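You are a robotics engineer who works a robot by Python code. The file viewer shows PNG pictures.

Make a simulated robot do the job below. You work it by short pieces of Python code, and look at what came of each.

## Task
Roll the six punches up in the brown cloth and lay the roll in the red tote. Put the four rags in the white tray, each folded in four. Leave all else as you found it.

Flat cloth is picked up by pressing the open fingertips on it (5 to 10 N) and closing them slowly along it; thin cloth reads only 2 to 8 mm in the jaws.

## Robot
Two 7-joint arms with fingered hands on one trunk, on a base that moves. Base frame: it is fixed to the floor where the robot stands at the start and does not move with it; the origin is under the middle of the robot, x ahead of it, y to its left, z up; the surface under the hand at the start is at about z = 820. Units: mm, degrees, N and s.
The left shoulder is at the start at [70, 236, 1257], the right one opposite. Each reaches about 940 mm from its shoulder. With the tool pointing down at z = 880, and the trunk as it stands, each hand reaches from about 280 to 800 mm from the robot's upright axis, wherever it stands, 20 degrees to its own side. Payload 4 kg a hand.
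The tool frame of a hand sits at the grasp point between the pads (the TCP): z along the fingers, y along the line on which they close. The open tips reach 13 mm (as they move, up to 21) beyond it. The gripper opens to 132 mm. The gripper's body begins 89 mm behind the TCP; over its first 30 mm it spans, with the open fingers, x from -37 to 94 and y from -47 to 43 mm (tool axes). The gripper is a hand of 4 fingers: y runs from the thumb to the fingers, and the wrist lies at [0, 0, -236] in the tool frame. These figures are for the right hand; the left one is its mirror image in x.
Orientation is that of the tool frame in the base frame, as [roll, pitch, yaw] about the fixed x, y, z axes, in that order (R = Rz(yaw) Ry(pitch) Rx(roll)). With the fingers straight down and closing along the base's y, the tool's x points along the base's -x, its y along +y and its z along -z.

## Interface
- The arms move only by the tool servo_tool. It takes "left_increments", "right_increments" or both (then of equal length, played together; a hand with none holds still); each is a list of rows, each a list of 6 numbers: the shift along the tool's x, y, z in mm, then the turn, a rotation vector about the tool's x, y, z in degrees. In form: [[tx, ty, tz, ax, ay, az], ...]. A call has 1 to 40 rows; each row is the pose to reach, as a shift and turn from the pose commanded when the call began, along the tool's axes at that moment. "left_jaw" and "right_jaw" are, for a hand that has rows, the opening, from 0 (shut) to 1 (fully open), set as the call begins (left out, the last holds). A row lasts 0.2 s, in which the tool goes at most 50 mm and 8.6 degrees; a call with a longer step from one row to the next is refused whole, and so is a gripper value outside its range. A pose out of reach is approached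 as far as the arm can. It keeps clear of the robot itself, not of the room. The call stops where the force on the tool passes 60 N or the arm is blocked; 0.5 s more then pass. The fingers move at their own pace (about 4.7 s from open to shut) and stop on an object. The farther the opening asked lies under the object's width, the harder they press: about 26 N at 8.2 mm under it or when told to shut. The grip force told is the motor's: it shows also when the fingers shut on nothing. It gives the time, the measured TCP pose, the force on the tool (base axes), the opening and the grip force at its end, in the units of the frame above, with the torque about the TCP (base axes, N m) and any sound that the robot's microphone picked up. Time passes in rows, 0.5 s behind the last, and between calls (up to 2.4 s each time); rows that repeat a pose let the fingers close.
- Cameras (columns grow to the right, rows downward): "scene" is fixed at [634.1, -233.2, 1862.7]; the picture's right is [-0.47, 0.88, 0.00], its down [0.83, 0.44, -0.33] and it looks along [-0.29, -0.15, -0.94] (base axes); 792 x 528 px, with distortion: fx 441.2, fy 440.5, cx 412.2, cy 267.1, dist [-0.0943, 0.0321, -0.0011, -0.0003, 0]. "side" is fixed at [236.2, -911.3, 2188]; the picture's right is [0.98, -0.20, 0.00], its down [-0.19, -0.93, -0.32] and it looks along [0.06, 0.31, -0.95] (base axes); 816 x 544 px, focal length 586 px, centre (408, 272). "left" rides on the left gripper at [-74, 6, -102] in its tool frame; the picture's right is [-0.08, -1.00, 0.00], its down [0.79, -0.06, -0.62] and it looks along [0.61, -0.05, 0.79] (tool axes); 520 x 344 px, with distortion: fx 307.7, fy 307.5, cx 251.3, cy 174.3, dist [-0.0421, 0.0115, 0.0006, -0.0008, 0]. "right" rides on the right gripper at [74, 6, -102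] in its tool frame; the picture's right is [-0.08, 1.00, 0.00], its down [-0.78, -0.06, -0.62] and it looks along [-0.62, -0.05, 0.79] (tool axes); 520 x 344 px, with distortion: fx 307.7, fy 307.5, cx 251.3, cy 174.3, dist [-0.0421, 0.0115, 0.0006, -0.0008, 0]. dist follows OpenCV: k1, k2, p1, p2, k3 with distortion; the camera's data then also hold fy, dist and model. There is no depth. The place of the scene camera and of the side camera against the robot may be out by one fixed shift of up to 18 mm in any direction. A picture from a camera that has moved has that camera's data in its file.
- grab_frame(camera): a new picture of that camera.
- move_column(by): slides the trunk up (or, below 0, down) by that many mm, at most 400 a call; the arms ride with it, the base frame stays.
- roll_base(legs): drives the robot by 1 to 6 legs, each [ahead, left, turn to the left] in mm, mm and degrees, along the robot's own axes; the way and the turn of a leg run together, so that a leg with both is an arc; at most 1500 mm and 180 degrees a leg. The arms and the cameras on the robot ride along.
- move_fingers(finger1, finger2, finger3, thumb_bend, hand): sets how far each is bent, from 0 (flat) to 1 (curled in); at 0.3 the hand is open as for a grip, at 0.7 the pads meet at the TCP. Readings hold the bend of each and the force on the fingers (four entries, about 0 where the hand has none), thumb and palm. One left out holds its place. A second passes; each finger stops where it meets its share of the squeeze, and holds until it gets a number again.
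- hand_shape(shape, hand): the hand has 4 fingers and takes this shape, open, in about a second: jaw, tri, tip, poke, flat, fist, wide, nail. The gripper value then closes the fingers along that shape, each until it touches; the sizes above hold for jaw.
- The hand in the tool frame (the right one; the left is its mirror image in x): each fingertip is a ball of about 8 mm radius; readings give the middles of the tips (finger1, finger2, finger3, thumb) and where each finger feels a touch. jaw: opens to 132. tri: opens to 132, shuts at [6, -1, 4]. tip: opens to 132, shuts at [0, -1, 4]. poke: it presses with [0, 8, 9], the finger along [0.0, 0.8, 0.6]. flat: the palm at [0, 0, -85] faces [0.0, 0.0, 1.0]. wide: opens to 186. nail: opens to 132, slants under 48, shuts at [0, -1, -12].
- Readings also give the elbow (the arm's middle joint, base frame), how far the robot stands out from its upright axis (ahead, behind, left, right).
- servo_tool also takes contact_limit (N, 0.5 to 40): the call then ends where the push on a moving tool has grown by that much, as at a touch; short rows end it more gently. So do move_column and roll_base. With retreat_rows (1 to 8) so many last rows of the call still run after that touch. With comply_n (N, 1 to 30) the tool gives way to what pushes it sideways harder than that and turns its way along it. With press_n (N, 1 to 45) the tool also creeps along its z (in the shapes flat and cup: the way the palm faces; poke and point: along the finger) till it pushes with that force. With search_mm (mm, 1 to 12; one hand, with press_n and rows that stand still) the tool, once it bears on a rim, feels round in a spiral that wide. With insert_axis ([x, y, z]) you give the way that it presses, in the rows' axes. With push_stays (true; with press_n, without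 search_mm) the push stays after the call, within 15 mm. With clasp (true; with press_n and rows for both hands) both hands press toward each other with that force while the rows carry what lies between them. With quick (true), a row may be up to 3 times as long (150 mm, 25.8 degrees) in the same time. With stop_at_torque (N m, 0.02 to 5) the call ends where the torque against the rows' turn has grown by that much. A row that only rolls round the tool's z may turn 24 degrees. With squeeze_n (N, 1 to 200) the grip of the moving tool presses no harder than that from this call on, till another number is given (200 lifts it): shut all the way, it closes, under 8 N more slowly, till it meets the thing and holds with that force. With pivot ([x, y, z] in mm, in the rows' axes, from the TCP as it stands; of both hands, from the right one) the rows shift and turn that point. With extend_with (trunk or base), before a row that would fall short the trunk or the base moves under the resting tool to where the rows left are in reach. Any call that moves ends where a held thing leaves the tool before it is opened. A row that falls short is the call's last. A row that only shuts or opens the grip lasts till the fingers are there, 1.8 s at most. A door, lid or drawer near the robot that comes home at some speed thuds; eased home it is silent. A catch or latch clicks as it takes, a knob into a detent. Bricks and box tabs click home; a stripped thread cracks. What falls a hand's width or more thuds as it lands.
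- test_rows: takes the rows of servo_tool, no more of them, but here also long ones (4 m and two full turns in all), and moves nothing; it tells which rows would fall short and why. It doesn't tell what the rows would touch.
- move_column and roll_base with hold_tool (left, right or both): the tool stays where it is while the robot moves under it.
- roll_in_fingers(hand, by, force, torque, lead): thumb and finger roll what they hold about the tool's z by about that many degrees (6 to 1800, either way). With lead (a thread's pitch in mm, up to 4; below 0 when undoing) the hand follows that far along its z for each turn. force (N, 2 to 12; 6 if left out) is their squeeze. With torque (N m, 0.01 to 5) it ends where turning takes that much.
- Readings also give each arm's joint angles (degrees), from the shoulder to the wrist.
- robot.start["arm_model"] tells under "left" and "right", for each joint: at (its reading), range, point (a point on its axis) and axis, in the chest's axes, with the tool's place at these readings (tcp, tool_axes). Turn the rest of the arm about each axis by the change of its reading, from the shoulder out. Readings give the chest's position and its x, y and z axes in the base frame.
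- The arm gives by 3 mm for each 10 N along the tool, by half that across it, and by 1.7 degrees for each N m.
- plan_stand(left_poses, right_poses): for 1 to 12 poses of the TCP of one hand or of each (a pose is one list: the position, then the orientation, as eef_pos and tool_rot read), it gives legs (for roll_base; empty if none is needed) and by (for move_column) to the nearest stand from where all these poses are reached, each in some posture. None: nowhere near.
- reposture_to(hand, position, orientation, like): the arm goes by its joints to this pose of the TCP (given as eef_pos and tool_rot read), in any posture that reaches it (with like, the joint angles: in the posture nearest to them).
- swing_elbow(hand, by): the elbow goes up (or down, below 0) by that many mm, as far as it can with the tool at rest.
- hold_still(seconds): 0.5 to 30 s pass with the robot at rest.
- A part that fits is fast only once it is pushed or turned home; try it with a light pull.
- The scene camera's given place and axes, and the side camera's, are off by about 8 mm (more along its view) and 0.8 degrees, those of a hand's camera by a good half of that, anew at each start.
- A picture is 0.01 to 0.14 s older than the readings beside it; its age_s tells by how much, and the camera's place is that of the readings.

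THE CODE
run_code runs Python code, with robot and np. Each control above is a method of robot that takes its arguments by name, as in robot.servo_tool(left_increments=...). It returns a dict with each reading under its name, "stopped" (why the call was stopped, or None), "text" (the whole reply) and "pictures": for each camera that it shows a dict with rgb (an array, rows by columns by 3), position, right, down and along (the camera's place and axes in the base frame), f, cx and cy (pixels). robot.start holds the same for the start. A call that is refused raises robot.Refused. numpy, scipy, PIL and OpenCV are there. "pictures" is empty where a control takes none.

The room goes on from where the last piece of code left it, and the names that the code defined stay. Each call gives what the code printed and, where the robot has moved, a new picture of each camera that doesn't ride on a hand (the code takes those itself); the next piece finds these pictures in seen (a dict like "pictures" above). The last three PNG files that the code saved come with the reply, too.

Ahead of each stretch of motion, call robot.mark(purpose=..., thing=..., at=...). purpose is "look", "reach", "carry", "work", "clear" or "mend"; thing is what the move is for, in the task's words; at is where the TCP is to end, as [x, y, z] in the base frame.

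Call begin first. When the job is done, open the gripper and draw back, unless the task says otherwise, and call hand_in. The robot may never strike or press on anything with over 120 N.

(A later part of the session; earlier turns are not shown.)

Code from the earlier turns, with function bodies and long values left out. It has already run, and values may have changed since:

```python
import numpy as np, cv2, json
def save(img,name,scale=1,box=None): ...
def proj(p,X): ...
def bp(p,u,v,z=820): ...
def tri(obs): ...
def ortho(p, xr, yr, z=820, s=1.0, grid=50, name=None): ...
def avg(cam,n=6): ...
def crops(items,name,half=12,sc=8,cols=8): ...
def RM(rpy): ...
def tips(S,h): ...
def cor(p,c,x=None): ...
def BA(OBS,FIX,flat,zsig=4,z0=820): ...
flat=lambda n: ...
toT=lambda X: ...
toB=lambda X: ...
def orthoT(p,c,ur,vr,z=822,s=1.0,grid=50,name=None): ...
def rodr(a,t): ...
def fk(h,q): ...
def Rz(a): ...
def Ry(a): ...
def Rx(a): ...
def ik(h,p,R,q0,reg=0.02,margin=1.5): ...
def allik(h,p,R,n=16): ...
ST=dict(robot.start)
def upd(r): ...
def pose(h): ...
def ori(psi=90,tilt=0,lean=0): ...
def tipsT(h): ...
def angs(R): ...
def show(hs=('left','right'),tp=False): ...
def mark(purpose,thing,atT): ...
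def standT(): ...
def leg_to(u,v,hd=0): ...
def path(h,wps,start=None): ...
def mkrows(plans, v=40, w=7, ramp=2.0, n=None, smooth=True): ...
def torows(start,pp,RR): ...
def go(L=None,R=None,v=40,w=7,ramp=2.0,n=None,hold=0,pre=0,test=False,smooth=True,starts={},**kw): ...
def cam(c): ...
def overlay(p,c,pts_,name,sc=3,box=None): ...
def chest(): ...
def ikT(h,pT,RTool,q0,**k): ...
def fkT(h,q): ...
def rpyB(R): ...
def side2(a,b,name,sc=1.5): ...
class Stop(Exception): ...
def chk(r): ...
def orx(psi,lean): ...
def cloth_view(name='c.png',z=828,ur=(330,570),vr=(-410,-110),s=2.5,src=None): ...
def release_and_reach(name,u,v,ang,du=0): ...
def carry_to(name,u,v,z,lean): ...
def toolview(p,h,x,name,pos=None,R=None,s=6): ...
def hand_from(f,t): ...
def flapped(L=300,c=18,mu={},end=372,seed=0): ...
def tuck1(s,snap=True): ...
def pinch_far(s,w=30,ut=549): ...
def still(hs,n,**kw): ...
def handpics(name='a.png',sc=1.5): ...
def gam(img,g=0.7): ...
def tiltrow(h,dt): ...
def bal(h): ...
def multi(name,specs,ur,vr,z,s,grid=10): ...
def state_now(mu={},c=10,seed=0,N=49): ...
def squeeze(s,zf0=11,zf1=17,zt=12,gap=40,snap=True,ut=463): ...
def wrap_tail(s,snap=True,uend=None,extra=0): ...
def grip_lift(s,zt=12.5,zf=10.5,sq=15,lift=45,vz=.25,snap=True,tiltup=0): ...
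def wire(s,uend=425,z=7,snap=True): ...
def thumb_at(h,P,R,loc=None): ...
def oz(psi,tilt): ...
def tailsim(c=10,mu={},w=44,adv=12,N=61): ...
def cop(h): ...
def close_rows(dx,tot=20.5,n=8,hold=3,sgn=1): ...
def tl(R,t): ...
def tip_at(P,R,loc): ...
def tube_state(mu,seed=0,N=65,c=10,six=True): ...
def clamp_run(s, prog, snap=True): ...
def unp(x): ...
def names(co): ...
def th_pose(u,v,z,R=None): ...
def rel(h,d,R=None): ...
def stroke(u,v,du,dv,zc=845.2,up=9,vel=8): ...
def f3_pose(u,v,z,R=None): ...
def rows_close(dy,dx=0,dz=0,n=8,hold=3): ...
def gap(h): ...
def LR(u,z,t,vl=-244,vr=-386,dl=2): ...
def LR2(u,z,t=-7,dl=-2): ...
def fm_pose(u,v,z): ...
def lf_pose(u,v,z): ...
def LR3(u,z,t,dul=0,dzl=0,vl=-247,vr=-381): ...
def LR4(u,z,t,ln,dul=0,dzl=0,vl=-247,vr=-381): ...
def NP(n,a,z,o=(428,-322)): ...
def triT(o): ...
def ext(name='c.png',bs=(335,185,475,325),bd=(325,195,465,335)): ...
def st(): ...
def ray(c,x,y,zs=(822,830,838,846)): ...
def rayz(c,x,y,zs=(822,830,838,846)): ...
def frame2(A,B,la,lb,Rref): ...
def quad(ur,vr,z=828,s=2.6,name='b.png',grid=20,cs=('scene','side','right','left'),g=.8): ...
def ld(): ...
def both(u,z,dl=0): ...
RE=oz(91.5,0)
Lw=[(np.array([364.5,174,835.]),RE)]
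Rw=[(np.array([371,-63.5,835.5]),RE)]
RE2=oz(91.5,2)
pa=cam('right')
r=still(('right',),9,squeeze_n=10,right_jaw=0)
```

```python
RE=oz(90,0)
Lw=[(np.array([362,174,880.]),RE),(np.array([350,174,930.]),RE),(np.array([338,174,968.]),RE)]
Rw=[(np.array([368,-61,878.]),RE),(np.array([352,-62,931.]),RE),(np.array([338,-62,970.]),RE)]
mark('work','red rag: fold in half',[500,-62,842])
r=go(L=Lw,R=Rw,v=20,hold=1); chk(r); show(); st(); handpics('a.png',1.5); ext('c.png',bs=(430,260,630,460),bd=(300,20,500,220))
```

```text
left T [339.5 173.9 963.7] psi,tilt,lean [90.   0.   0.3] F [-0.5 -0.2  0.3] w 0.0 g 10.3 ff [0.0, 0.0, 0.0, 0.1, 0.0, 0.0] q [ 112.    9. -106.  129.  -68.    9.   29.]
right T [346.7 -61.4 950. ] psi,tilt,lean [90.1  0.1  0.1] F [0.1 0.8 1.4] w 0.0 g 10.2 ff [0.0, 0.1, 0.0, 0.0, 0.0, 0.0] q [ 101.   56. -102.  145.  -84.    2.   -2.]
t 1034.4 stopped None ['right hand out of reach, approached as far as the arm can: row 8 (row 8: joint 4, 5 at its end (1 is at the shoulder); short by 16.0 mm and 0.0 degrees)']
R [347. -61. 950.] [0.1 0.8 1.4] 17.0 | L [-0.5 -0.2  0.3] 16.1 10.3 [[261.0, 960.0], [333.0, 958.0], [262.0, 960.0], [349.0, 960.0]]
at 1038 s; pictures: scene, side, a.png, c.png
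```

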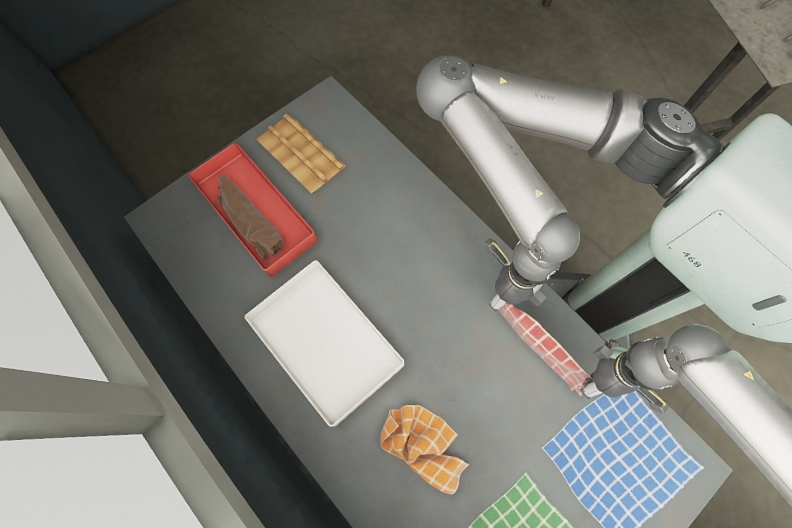

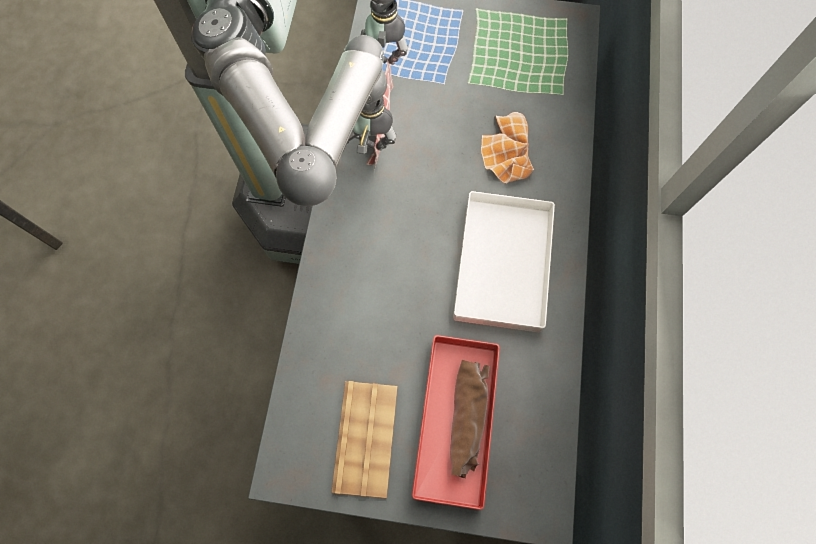

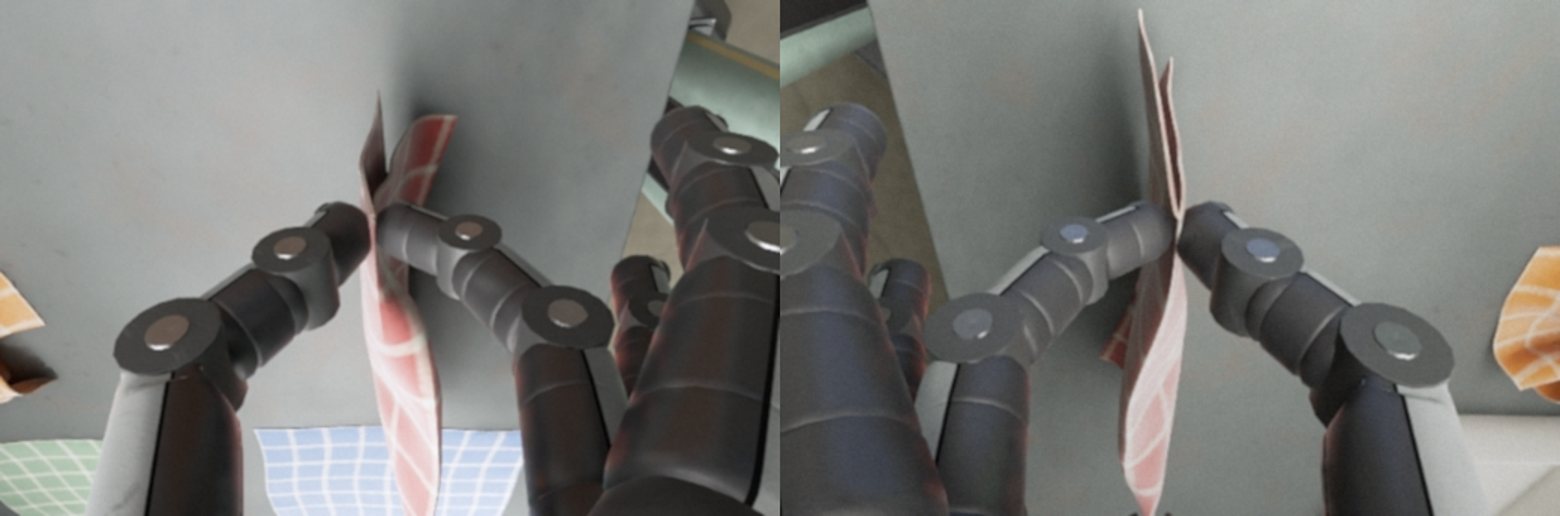

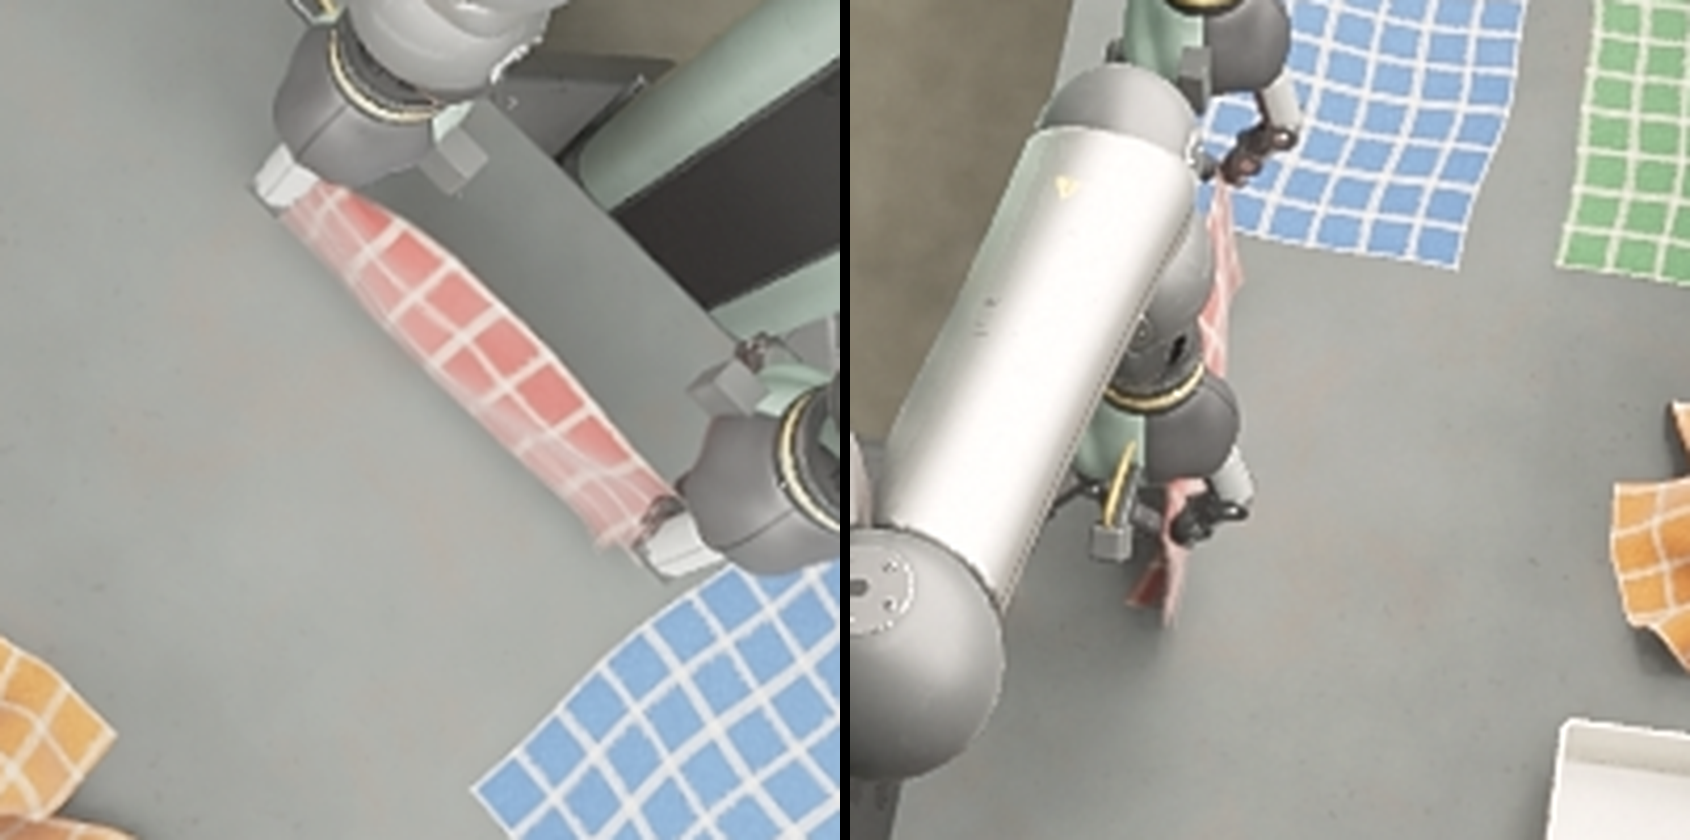

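```python
def lay(u0,z0,u1,z1,t1,vl,vr,dzr=2):
    fr=[(0.26,0.13),(0.53,0.45),(0.8,0.82),(1,1)]
    Lw=[(np.array([u0+(u1-u0)*a,vl,z0+(z1-z0)*b]),oz(90,t1*a)) for a,b in fr]
    Rw=[(np.array([u0+(u1-u0)*a,vr,z0+(z1-z0)*b+dzr]),oz(90,t1*a)) for a,b in fr]
    return Lw,Rw
Lw,Rw=lay(343,955,503,843,18,175,-63)
r=go(L=Lw,R=Rw,v=18,test=True)
if 'every row' in r['text']:
    r=go(L=Lw,R=Rw,v=18,hold=1); chk(r); show(tp=True); st(); handpics('a.png',1.5); quad((330,540),(-110,220),z=824,s=2.4)
```

```text
14 rows: every row is in reach
left fingertips at the last pose, as now bent (base frame): [[469.0, 41.0, 863.0], [525.0, -4.0, 840.0], [453.0, -3.0, 863.0], [540.0, -9.0, 836.0]]
right fingertips at the last pose, as now bent (base frame): [[373.0, -226.0, 865.0], [444.0, -228.0, 840.0], [388.0, -183.0, 865.0], [460.0, -234.0, 837.0]]
left T [503.3 174.2 842.6] psi,tilt,lean [89.9 17.9 -0.3] F [-0.3 -0.5  0.5] w 0.0 g 9.9 ff [0.1, 0.0, 0.1, 0.1, 0.0, 0.0] q [  96.    0. -124.   74.  -63.   32.  -16.]
   tips [[-23.3, 78.0, 3.6], [-0.4, 6.2, 6.1], [23.4, 77.5, 3.2], [0.0, -9.4, 3.9]] bend [0.26, 0.7, 0.27, 0.7] T [[428.1, 197.7, 863.0], [495.6, 174.6, 838.7], [428.6, 151.0, 863.5], [511.1, 174.2, 836.0]]
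right T [503.1 -63.4 844.5] psi,tilt,lean [90.1 18.3 -0. ] F [-0.4  1.2  1.7] w 0.0 g 9.7 ff [0.0, 0.0, 0.0, 0.0, 0.0, 0.1] q [  98.   30. -124.   87.  -71.   23.  -37.]
   tips [[23.4, 77.9, 4.6], [-0.1, 4.9, 6.5], [-22.7, 78.0, 4.3], [0.4, -11.0, 3.2]] bend [0.27, 0.71, 0.26, 0.7] T [[427.8, -87.0, 864.6], [496.4, -63.3, 839.9], [427.7, -40.9, 864.9], [512.6, -63.8, 838.0]]
t 1044.5 stopped None []
R [503. -63. 844.] [-0.4  1.2  1.7] 16.2 | L [-0.3 -0.5  0.5] 15.8 9.9 [[428.0, 863.0], [496.0, 839.0], [429.0, 863.0], [511.0, 836.0]]
at 1049 s; pictures: scene, side, a.png, b.png
```

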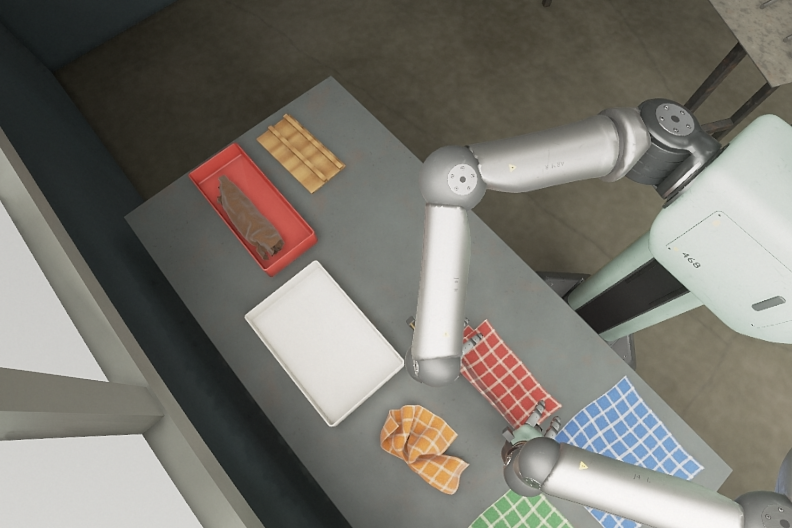

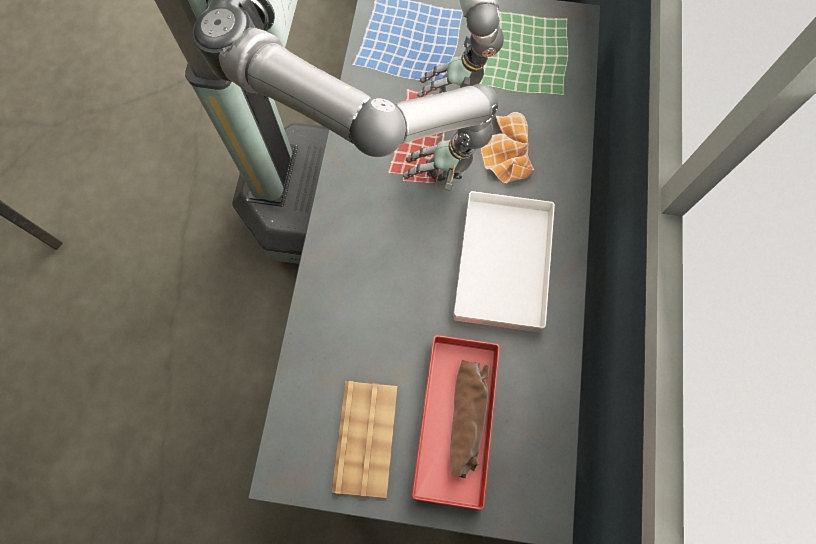

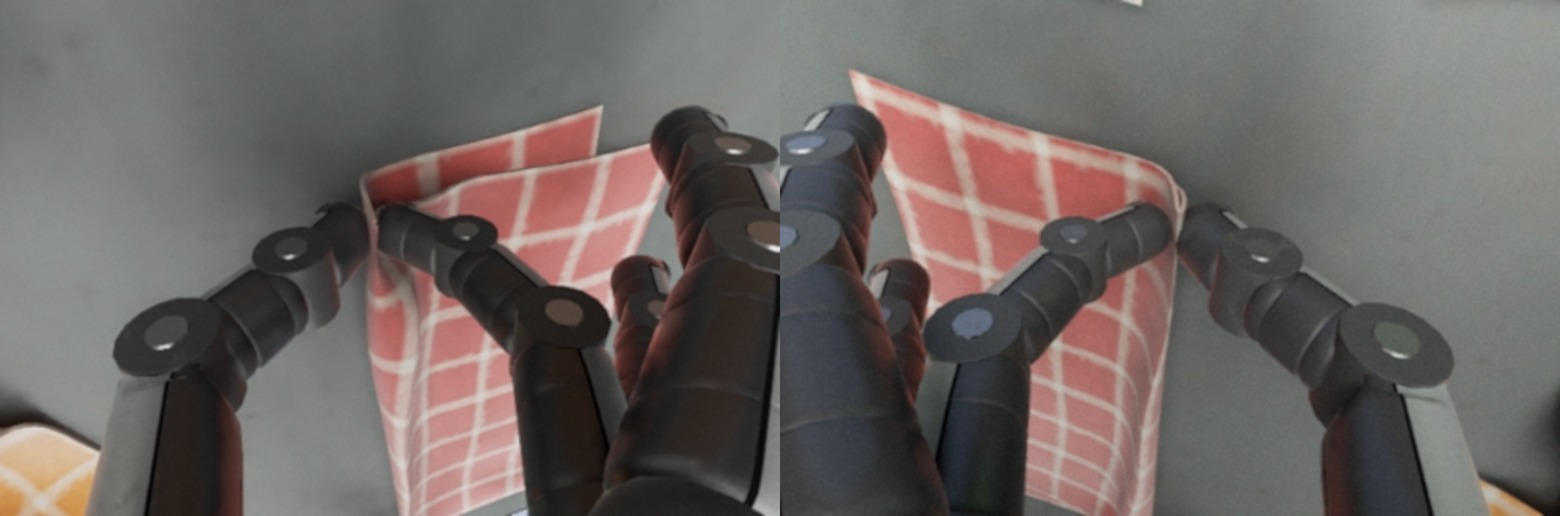

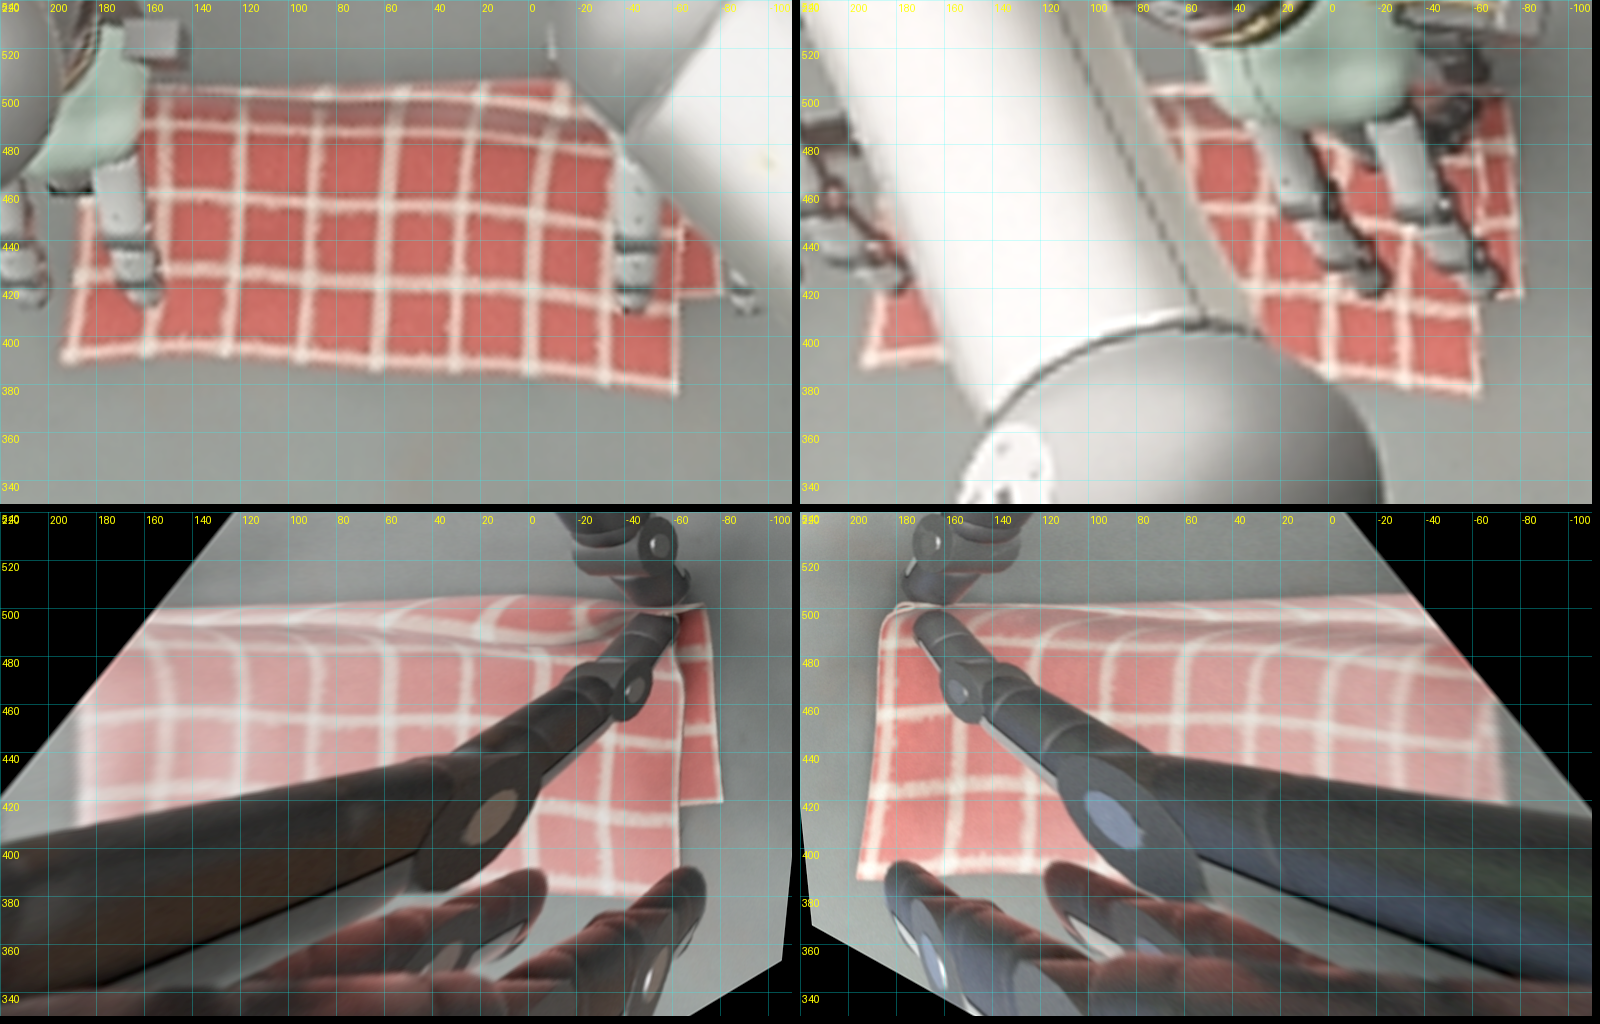

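```python
mark('mend','red rag: line up the two layers',[465,-62,836])
r=go(R=[(np.array([507,-63,846.]),oz(90,16)),(np.array([510,-63,852.]),oz(92,12))],n=4,hold=1,right_jaw=0.15); chk(r)
r=go(R=[(np.array([504,-63,868.]),oz(98,8)),(np.array([480,-62,868.]),oz(114,3)),(np.array([466,-62,852.]),oz(124,2))],v=12,right_jaw=0.13,hold=1); chk(r); show(('right',),tp=True); handpics('a.png',1.5); quad((350,560),(-110,80),z=823,s=3.5,cs=('right','side'))
```

```text
right T [466. -62. 852.] psi,tilt,lean [124.    1.9  -1.3] F [-0.4  0.9  1.6] w 18.4 g 0.0 ff [0.1, 0.0, 0.1, 0.0, 0.1, 0.1] q [ 103.   41. -126.  114.  -63.   -0.  -55.]
   tips [[22.6, 103.4, -12.6], [0.4, 17.6, 5.1], [-23.8, 102.4, -13.3], [0.2, -18.5, 3.7]] bend [0.01, 0.65, 0.0, 0.65] T [[393.4, -138.3, 868.7], [451.4, -72.3, 847.6], [368.3, -99.2, 869.4], [481.3, -51.9, 847.6]]
t 1053.0 stopped None []
at 1053 s; pictures: scene, side, a.png, b.png
```

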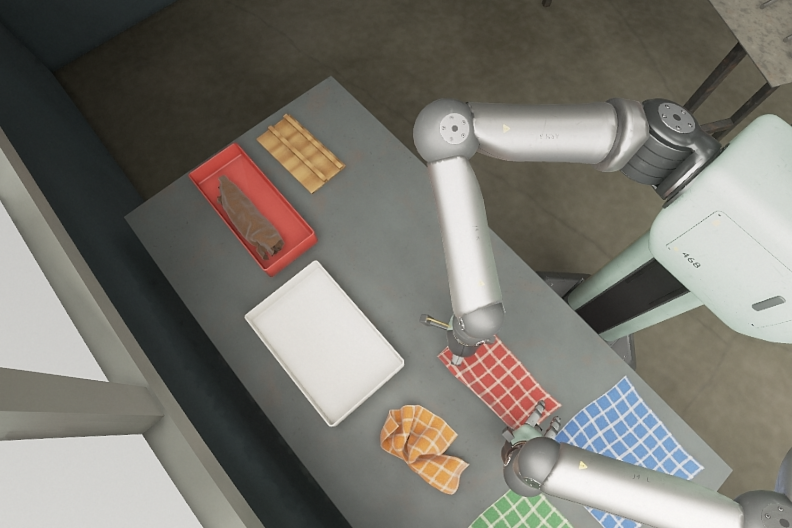

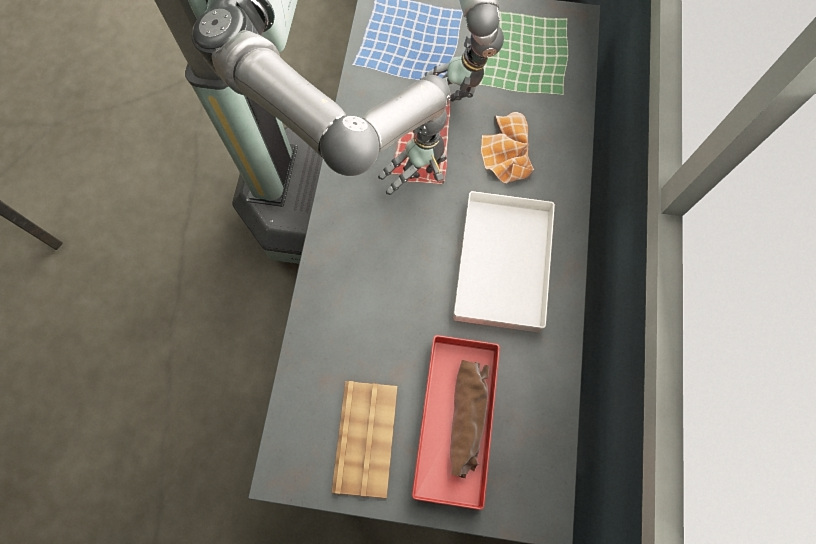

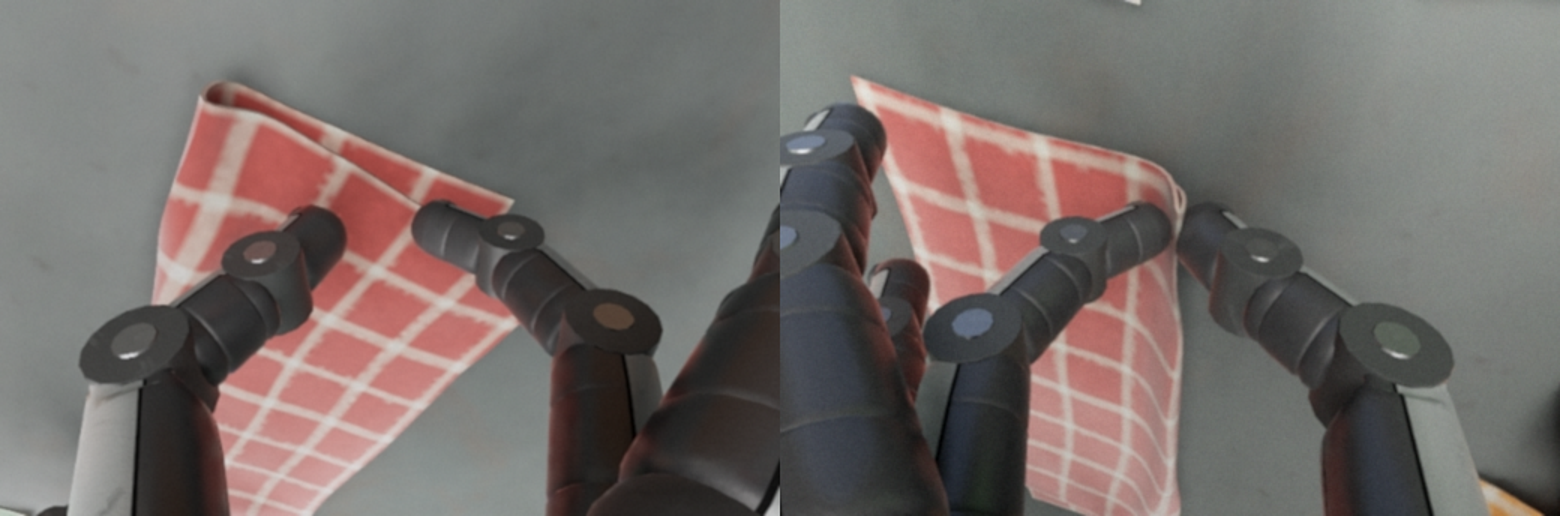

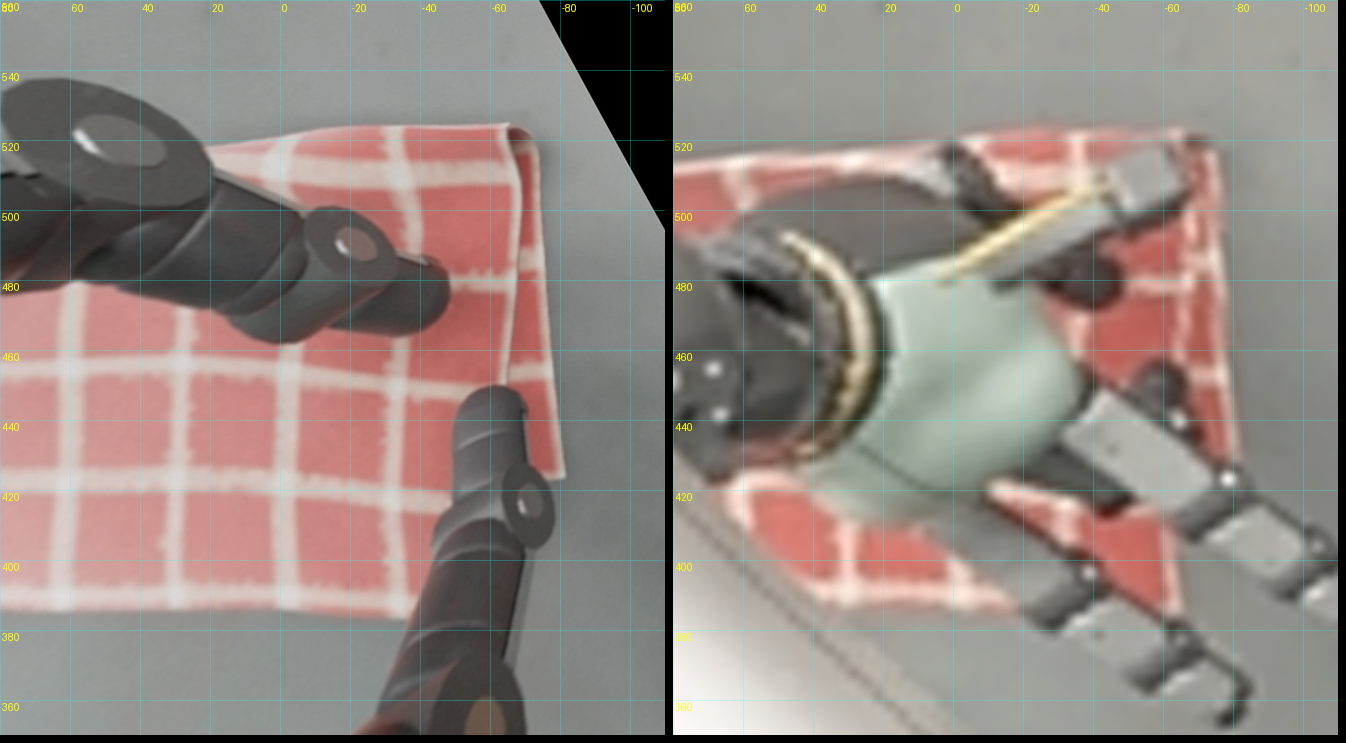

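```python
r=go(R=[(np.array([460.5,-62,836.5]),oz(124,2))],v=8); chk(r)
r=still(('right',),4,press_n=5); show(('right',),tp=True); print(cop('right')); pa=cam('right')
z=pose('right')[0][2]
r=go(R=[(np.array([480,-63,z-1]),oz(106,1.5))],n=7,hold=2,right_jaw=0.42,press_n=5,smooth=False); chk(r); show(('right',),tp=True); side2(pa['rgb'],cam('right')['rgb'],'a.png',1.5); quad((350,580),(-110,220),z=823,s=2.4,cs=('right','scene'))
```

```text
right T [460.9 -61.5 836.4] psi,tilt,lean [124.    1.5  -0.6] F [-0.5  1.1  4.8] w 18.4 g 0.1 ff [0.0, 0.1, 0.1, 0.0, 0.1, 0.1] q [  98.   43. -122.  113.  -64.   -4.  -56.]
   tips [[22.6, 103.4, -12.6], [0.4, 17.6, 5.1], [-23.8, 102.4, -13.3], [0.6, -17.8, 3.0]] bend [0.01, 0.65, 0.0, 0.64] T [[388.2, -137.9, 851.8], [446.4, -71.7, 831.8], [363.1, -98.9, 852.7], [475.9, -52.1, 832.9]]
t 1055.4 stopped None []
[ 36.8 -21.5]
right T [480.3 -62.4 835.9] psi,tilt,lean [106.    1.1  -0.5] F [0.2 1.2 5.4] w 54.1 g 0.0 ff [0.0, 0.0, 0.1, 0.0, 0.0, 0.0] q [  97.   42. -120.  110.  -65.   -3.  -41.]
   tips [[22.6, 103.4, -12.6], [0.1, 35.0, 4.7], [-23.8, 102.4, -13.3], [0.4, -36.5, 3.8]] bend [0.01, 0.53, 0.0, 0.54] T [[387.4, -112.5, 850.7], [446.6, -72.2, 831.9], [375.6, -67.6, 851.3], [515.4, -52.7, 831.3]]
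t 1057.6 stopped None []
at 1060 s; pictures: scene, side, a.png, b.png
```

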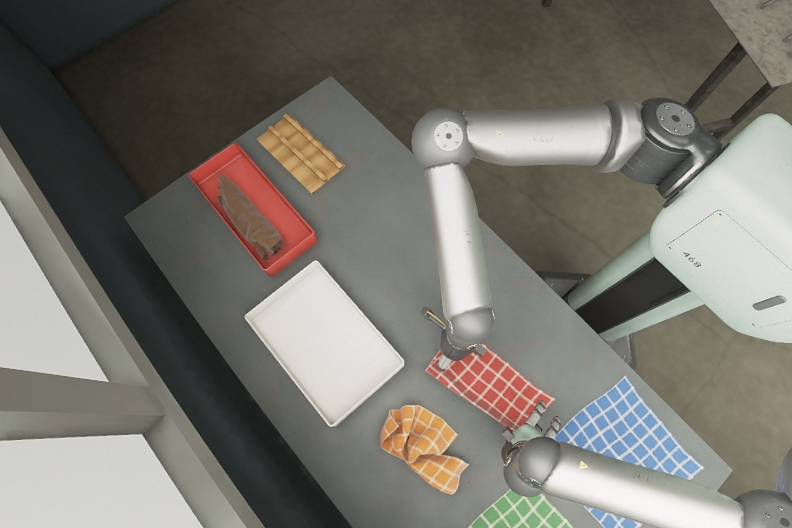

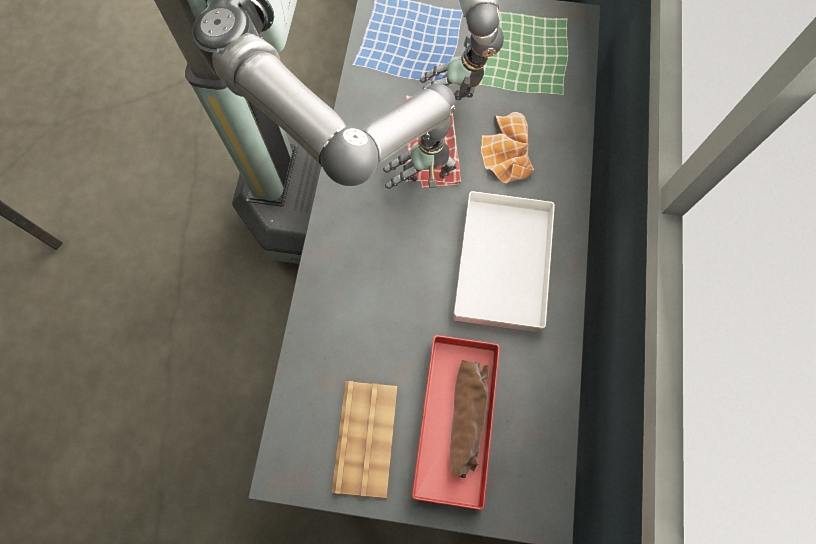

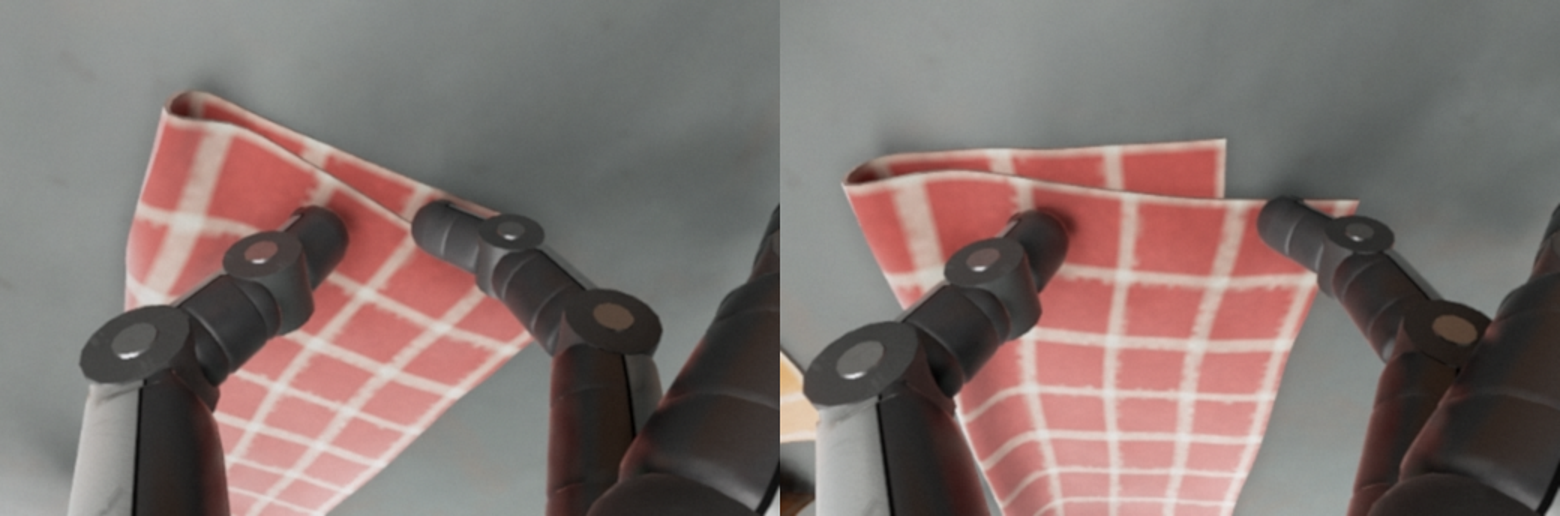

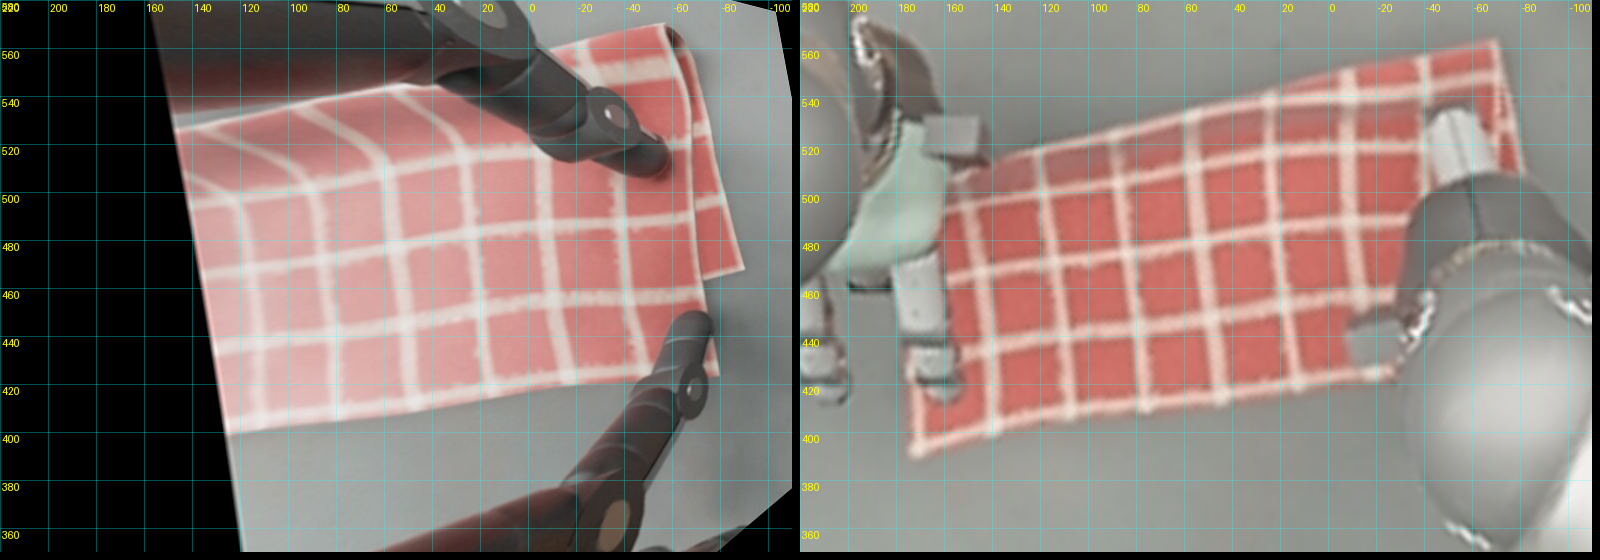

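```python
r=go(R=[(np.array([485,-63,844.]),oz(113,0)),(np.array([498,-65,843.]),oz(127,-3)),(np.array([498.5,-65.5,836.5]),oz(129,-3.5))],n=9,hold=1,right_jaw=0.15); chk(r)
r=still(('right',),4,press_n=6); show(('right',),tp=True); print(cop('right'),ST['right_ft_torque']); handpics('a.png',1.5)
```

```text
right T [498.1 -66.2 835.3] psi,tilt,lean [129.   -2.3   2.1] F [-1.4  0.9  7.3] w 21.1 g 0.0 ff [0.0, 0.1, 0.1, 0.0, 0.0, 0.0] q [  98.   45. -122.  109.  -60.   -4.  -67.]
   tips [[22.8, 101.3, -11.1], [0.1, 16.7, 5.3], [-23.1, 102.1, -12.3], [-0.2, -19.6, 3.1]] bend [0.02, 0.65, 0.01, 0.64] T [[433.4, -148.0, 840.8], [485.4, -76.6, 829.1], [403.8, -112.8, 842.1], [513.3, -53.6, 833.3]]
t 1066.5 stopped None []
[23.  16.9] [-0.18, 0.07, -0.01]
at 1067 s; pictures: scene, side, a.png
```

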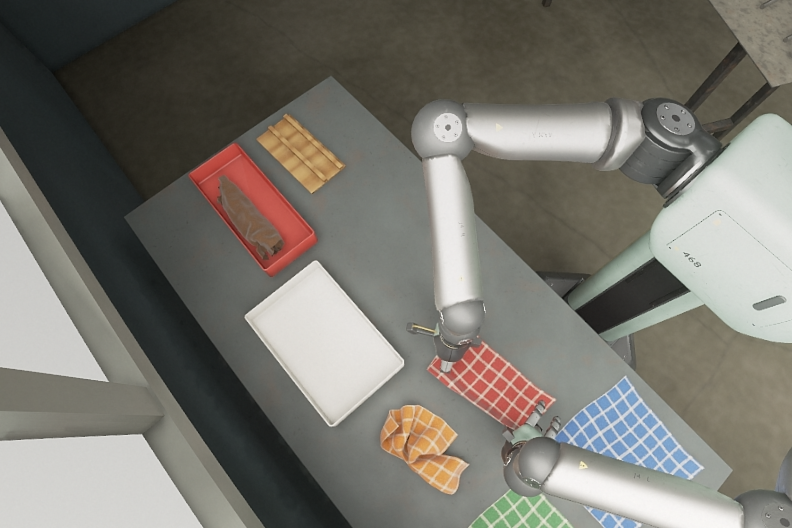

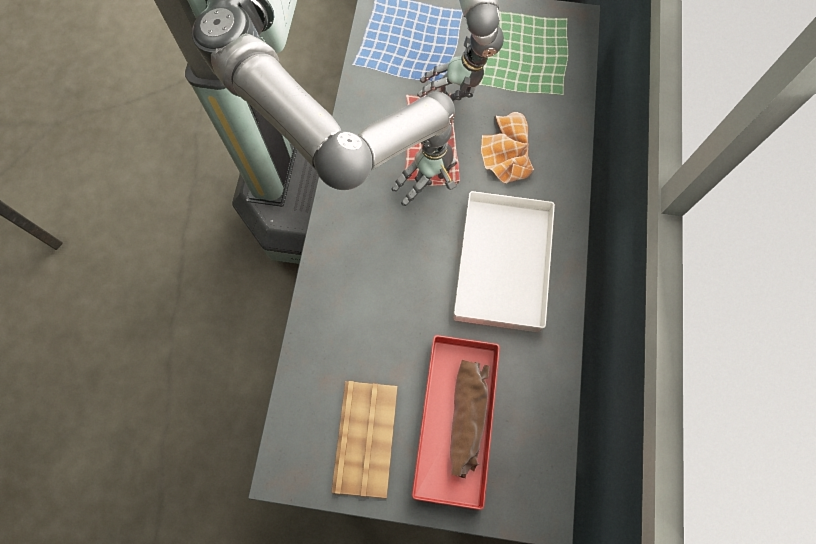

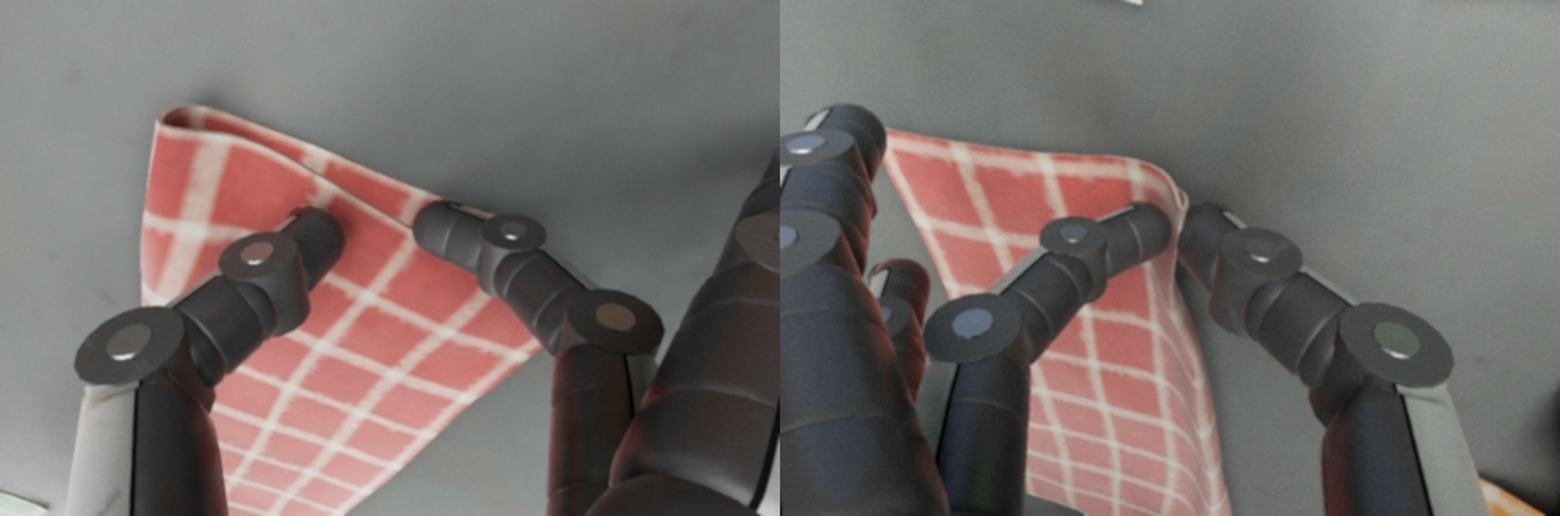

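```python
z=pose('right')[0][2]
r=go(R=[(np.array([498.5,-65.5,z-2.5]),oz(129,-1))],n=2,hold=2,press_n=6); chk(r); show(('right',),tp=True); print(cop('right'))
z=pose('right')[0][2]
r=go(R=[(np.array([518,-62.5,z-2]),oz(113.5,-1.3))],n=7,hold=2,right_jaw=0.43,press_n=6,smooth=False); chk(r); show(('right',),tp=True); print(cop('right')); handpics('a.png',1.5); quad((370,620),(-110,220),z=823,s=2.4,cs=('right','scene'))
```

```text
right T [498.3 -65.4 835.7] psi,tilt,lean [128.9  -0.9   0.6] F [-0.   0.4  6.1] w 19.0 g 0.1 ff [0.0, 0.1, 0.0, 0.0, 0.0, 0.1] q [  98.   43. -121.  108.  -62.   -3.  -66.]
   tips [[22.8, 101.3, -11.1], [0.4, 18.7, 4.4], [-23.1, 102.1, -12.3], [0.2, -18.5, 3.4]] bend [0.02, 0.64, 0.01, 0.64] T [[433.6, -146.8, 844.9], [484.1, -77.4, 830.9], [404.2, -111.6, 846.0], [512.9, -53.9, 832.7]]
t 1067.6 stopped None []
[29.9 -3.1]
right T [518.6 -61.9 834. ] psi,tilt,lean [113.6  -1.1   0.7] F [-1.   3.   7.9] w 34.0 g 0.5 ff [0.0, 0.1, 0.0, 0.0, 0.0, 0.0] q [  96.   41. -119.  103.  -64.   -2.  -53.]
   tips [[22.9, 96.0, -6.8], [-0.2, 20.7, 4.1], [-23.1, 93.1, -4.4], [-0.8, -25.3, 2.8]] bend [0.07, 0.62, 0.1, 0.59] T [[439.7, -121.4, 838.5], [499.7, -69.9, 829.4], [424.0, -78.0, 836.4], [541.5, -51.0, 831.8]]
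t 1069.9 stopped None []
[20.7 -8.3]
at 1070 s; pictures: scene, side, a.png, b.png
```

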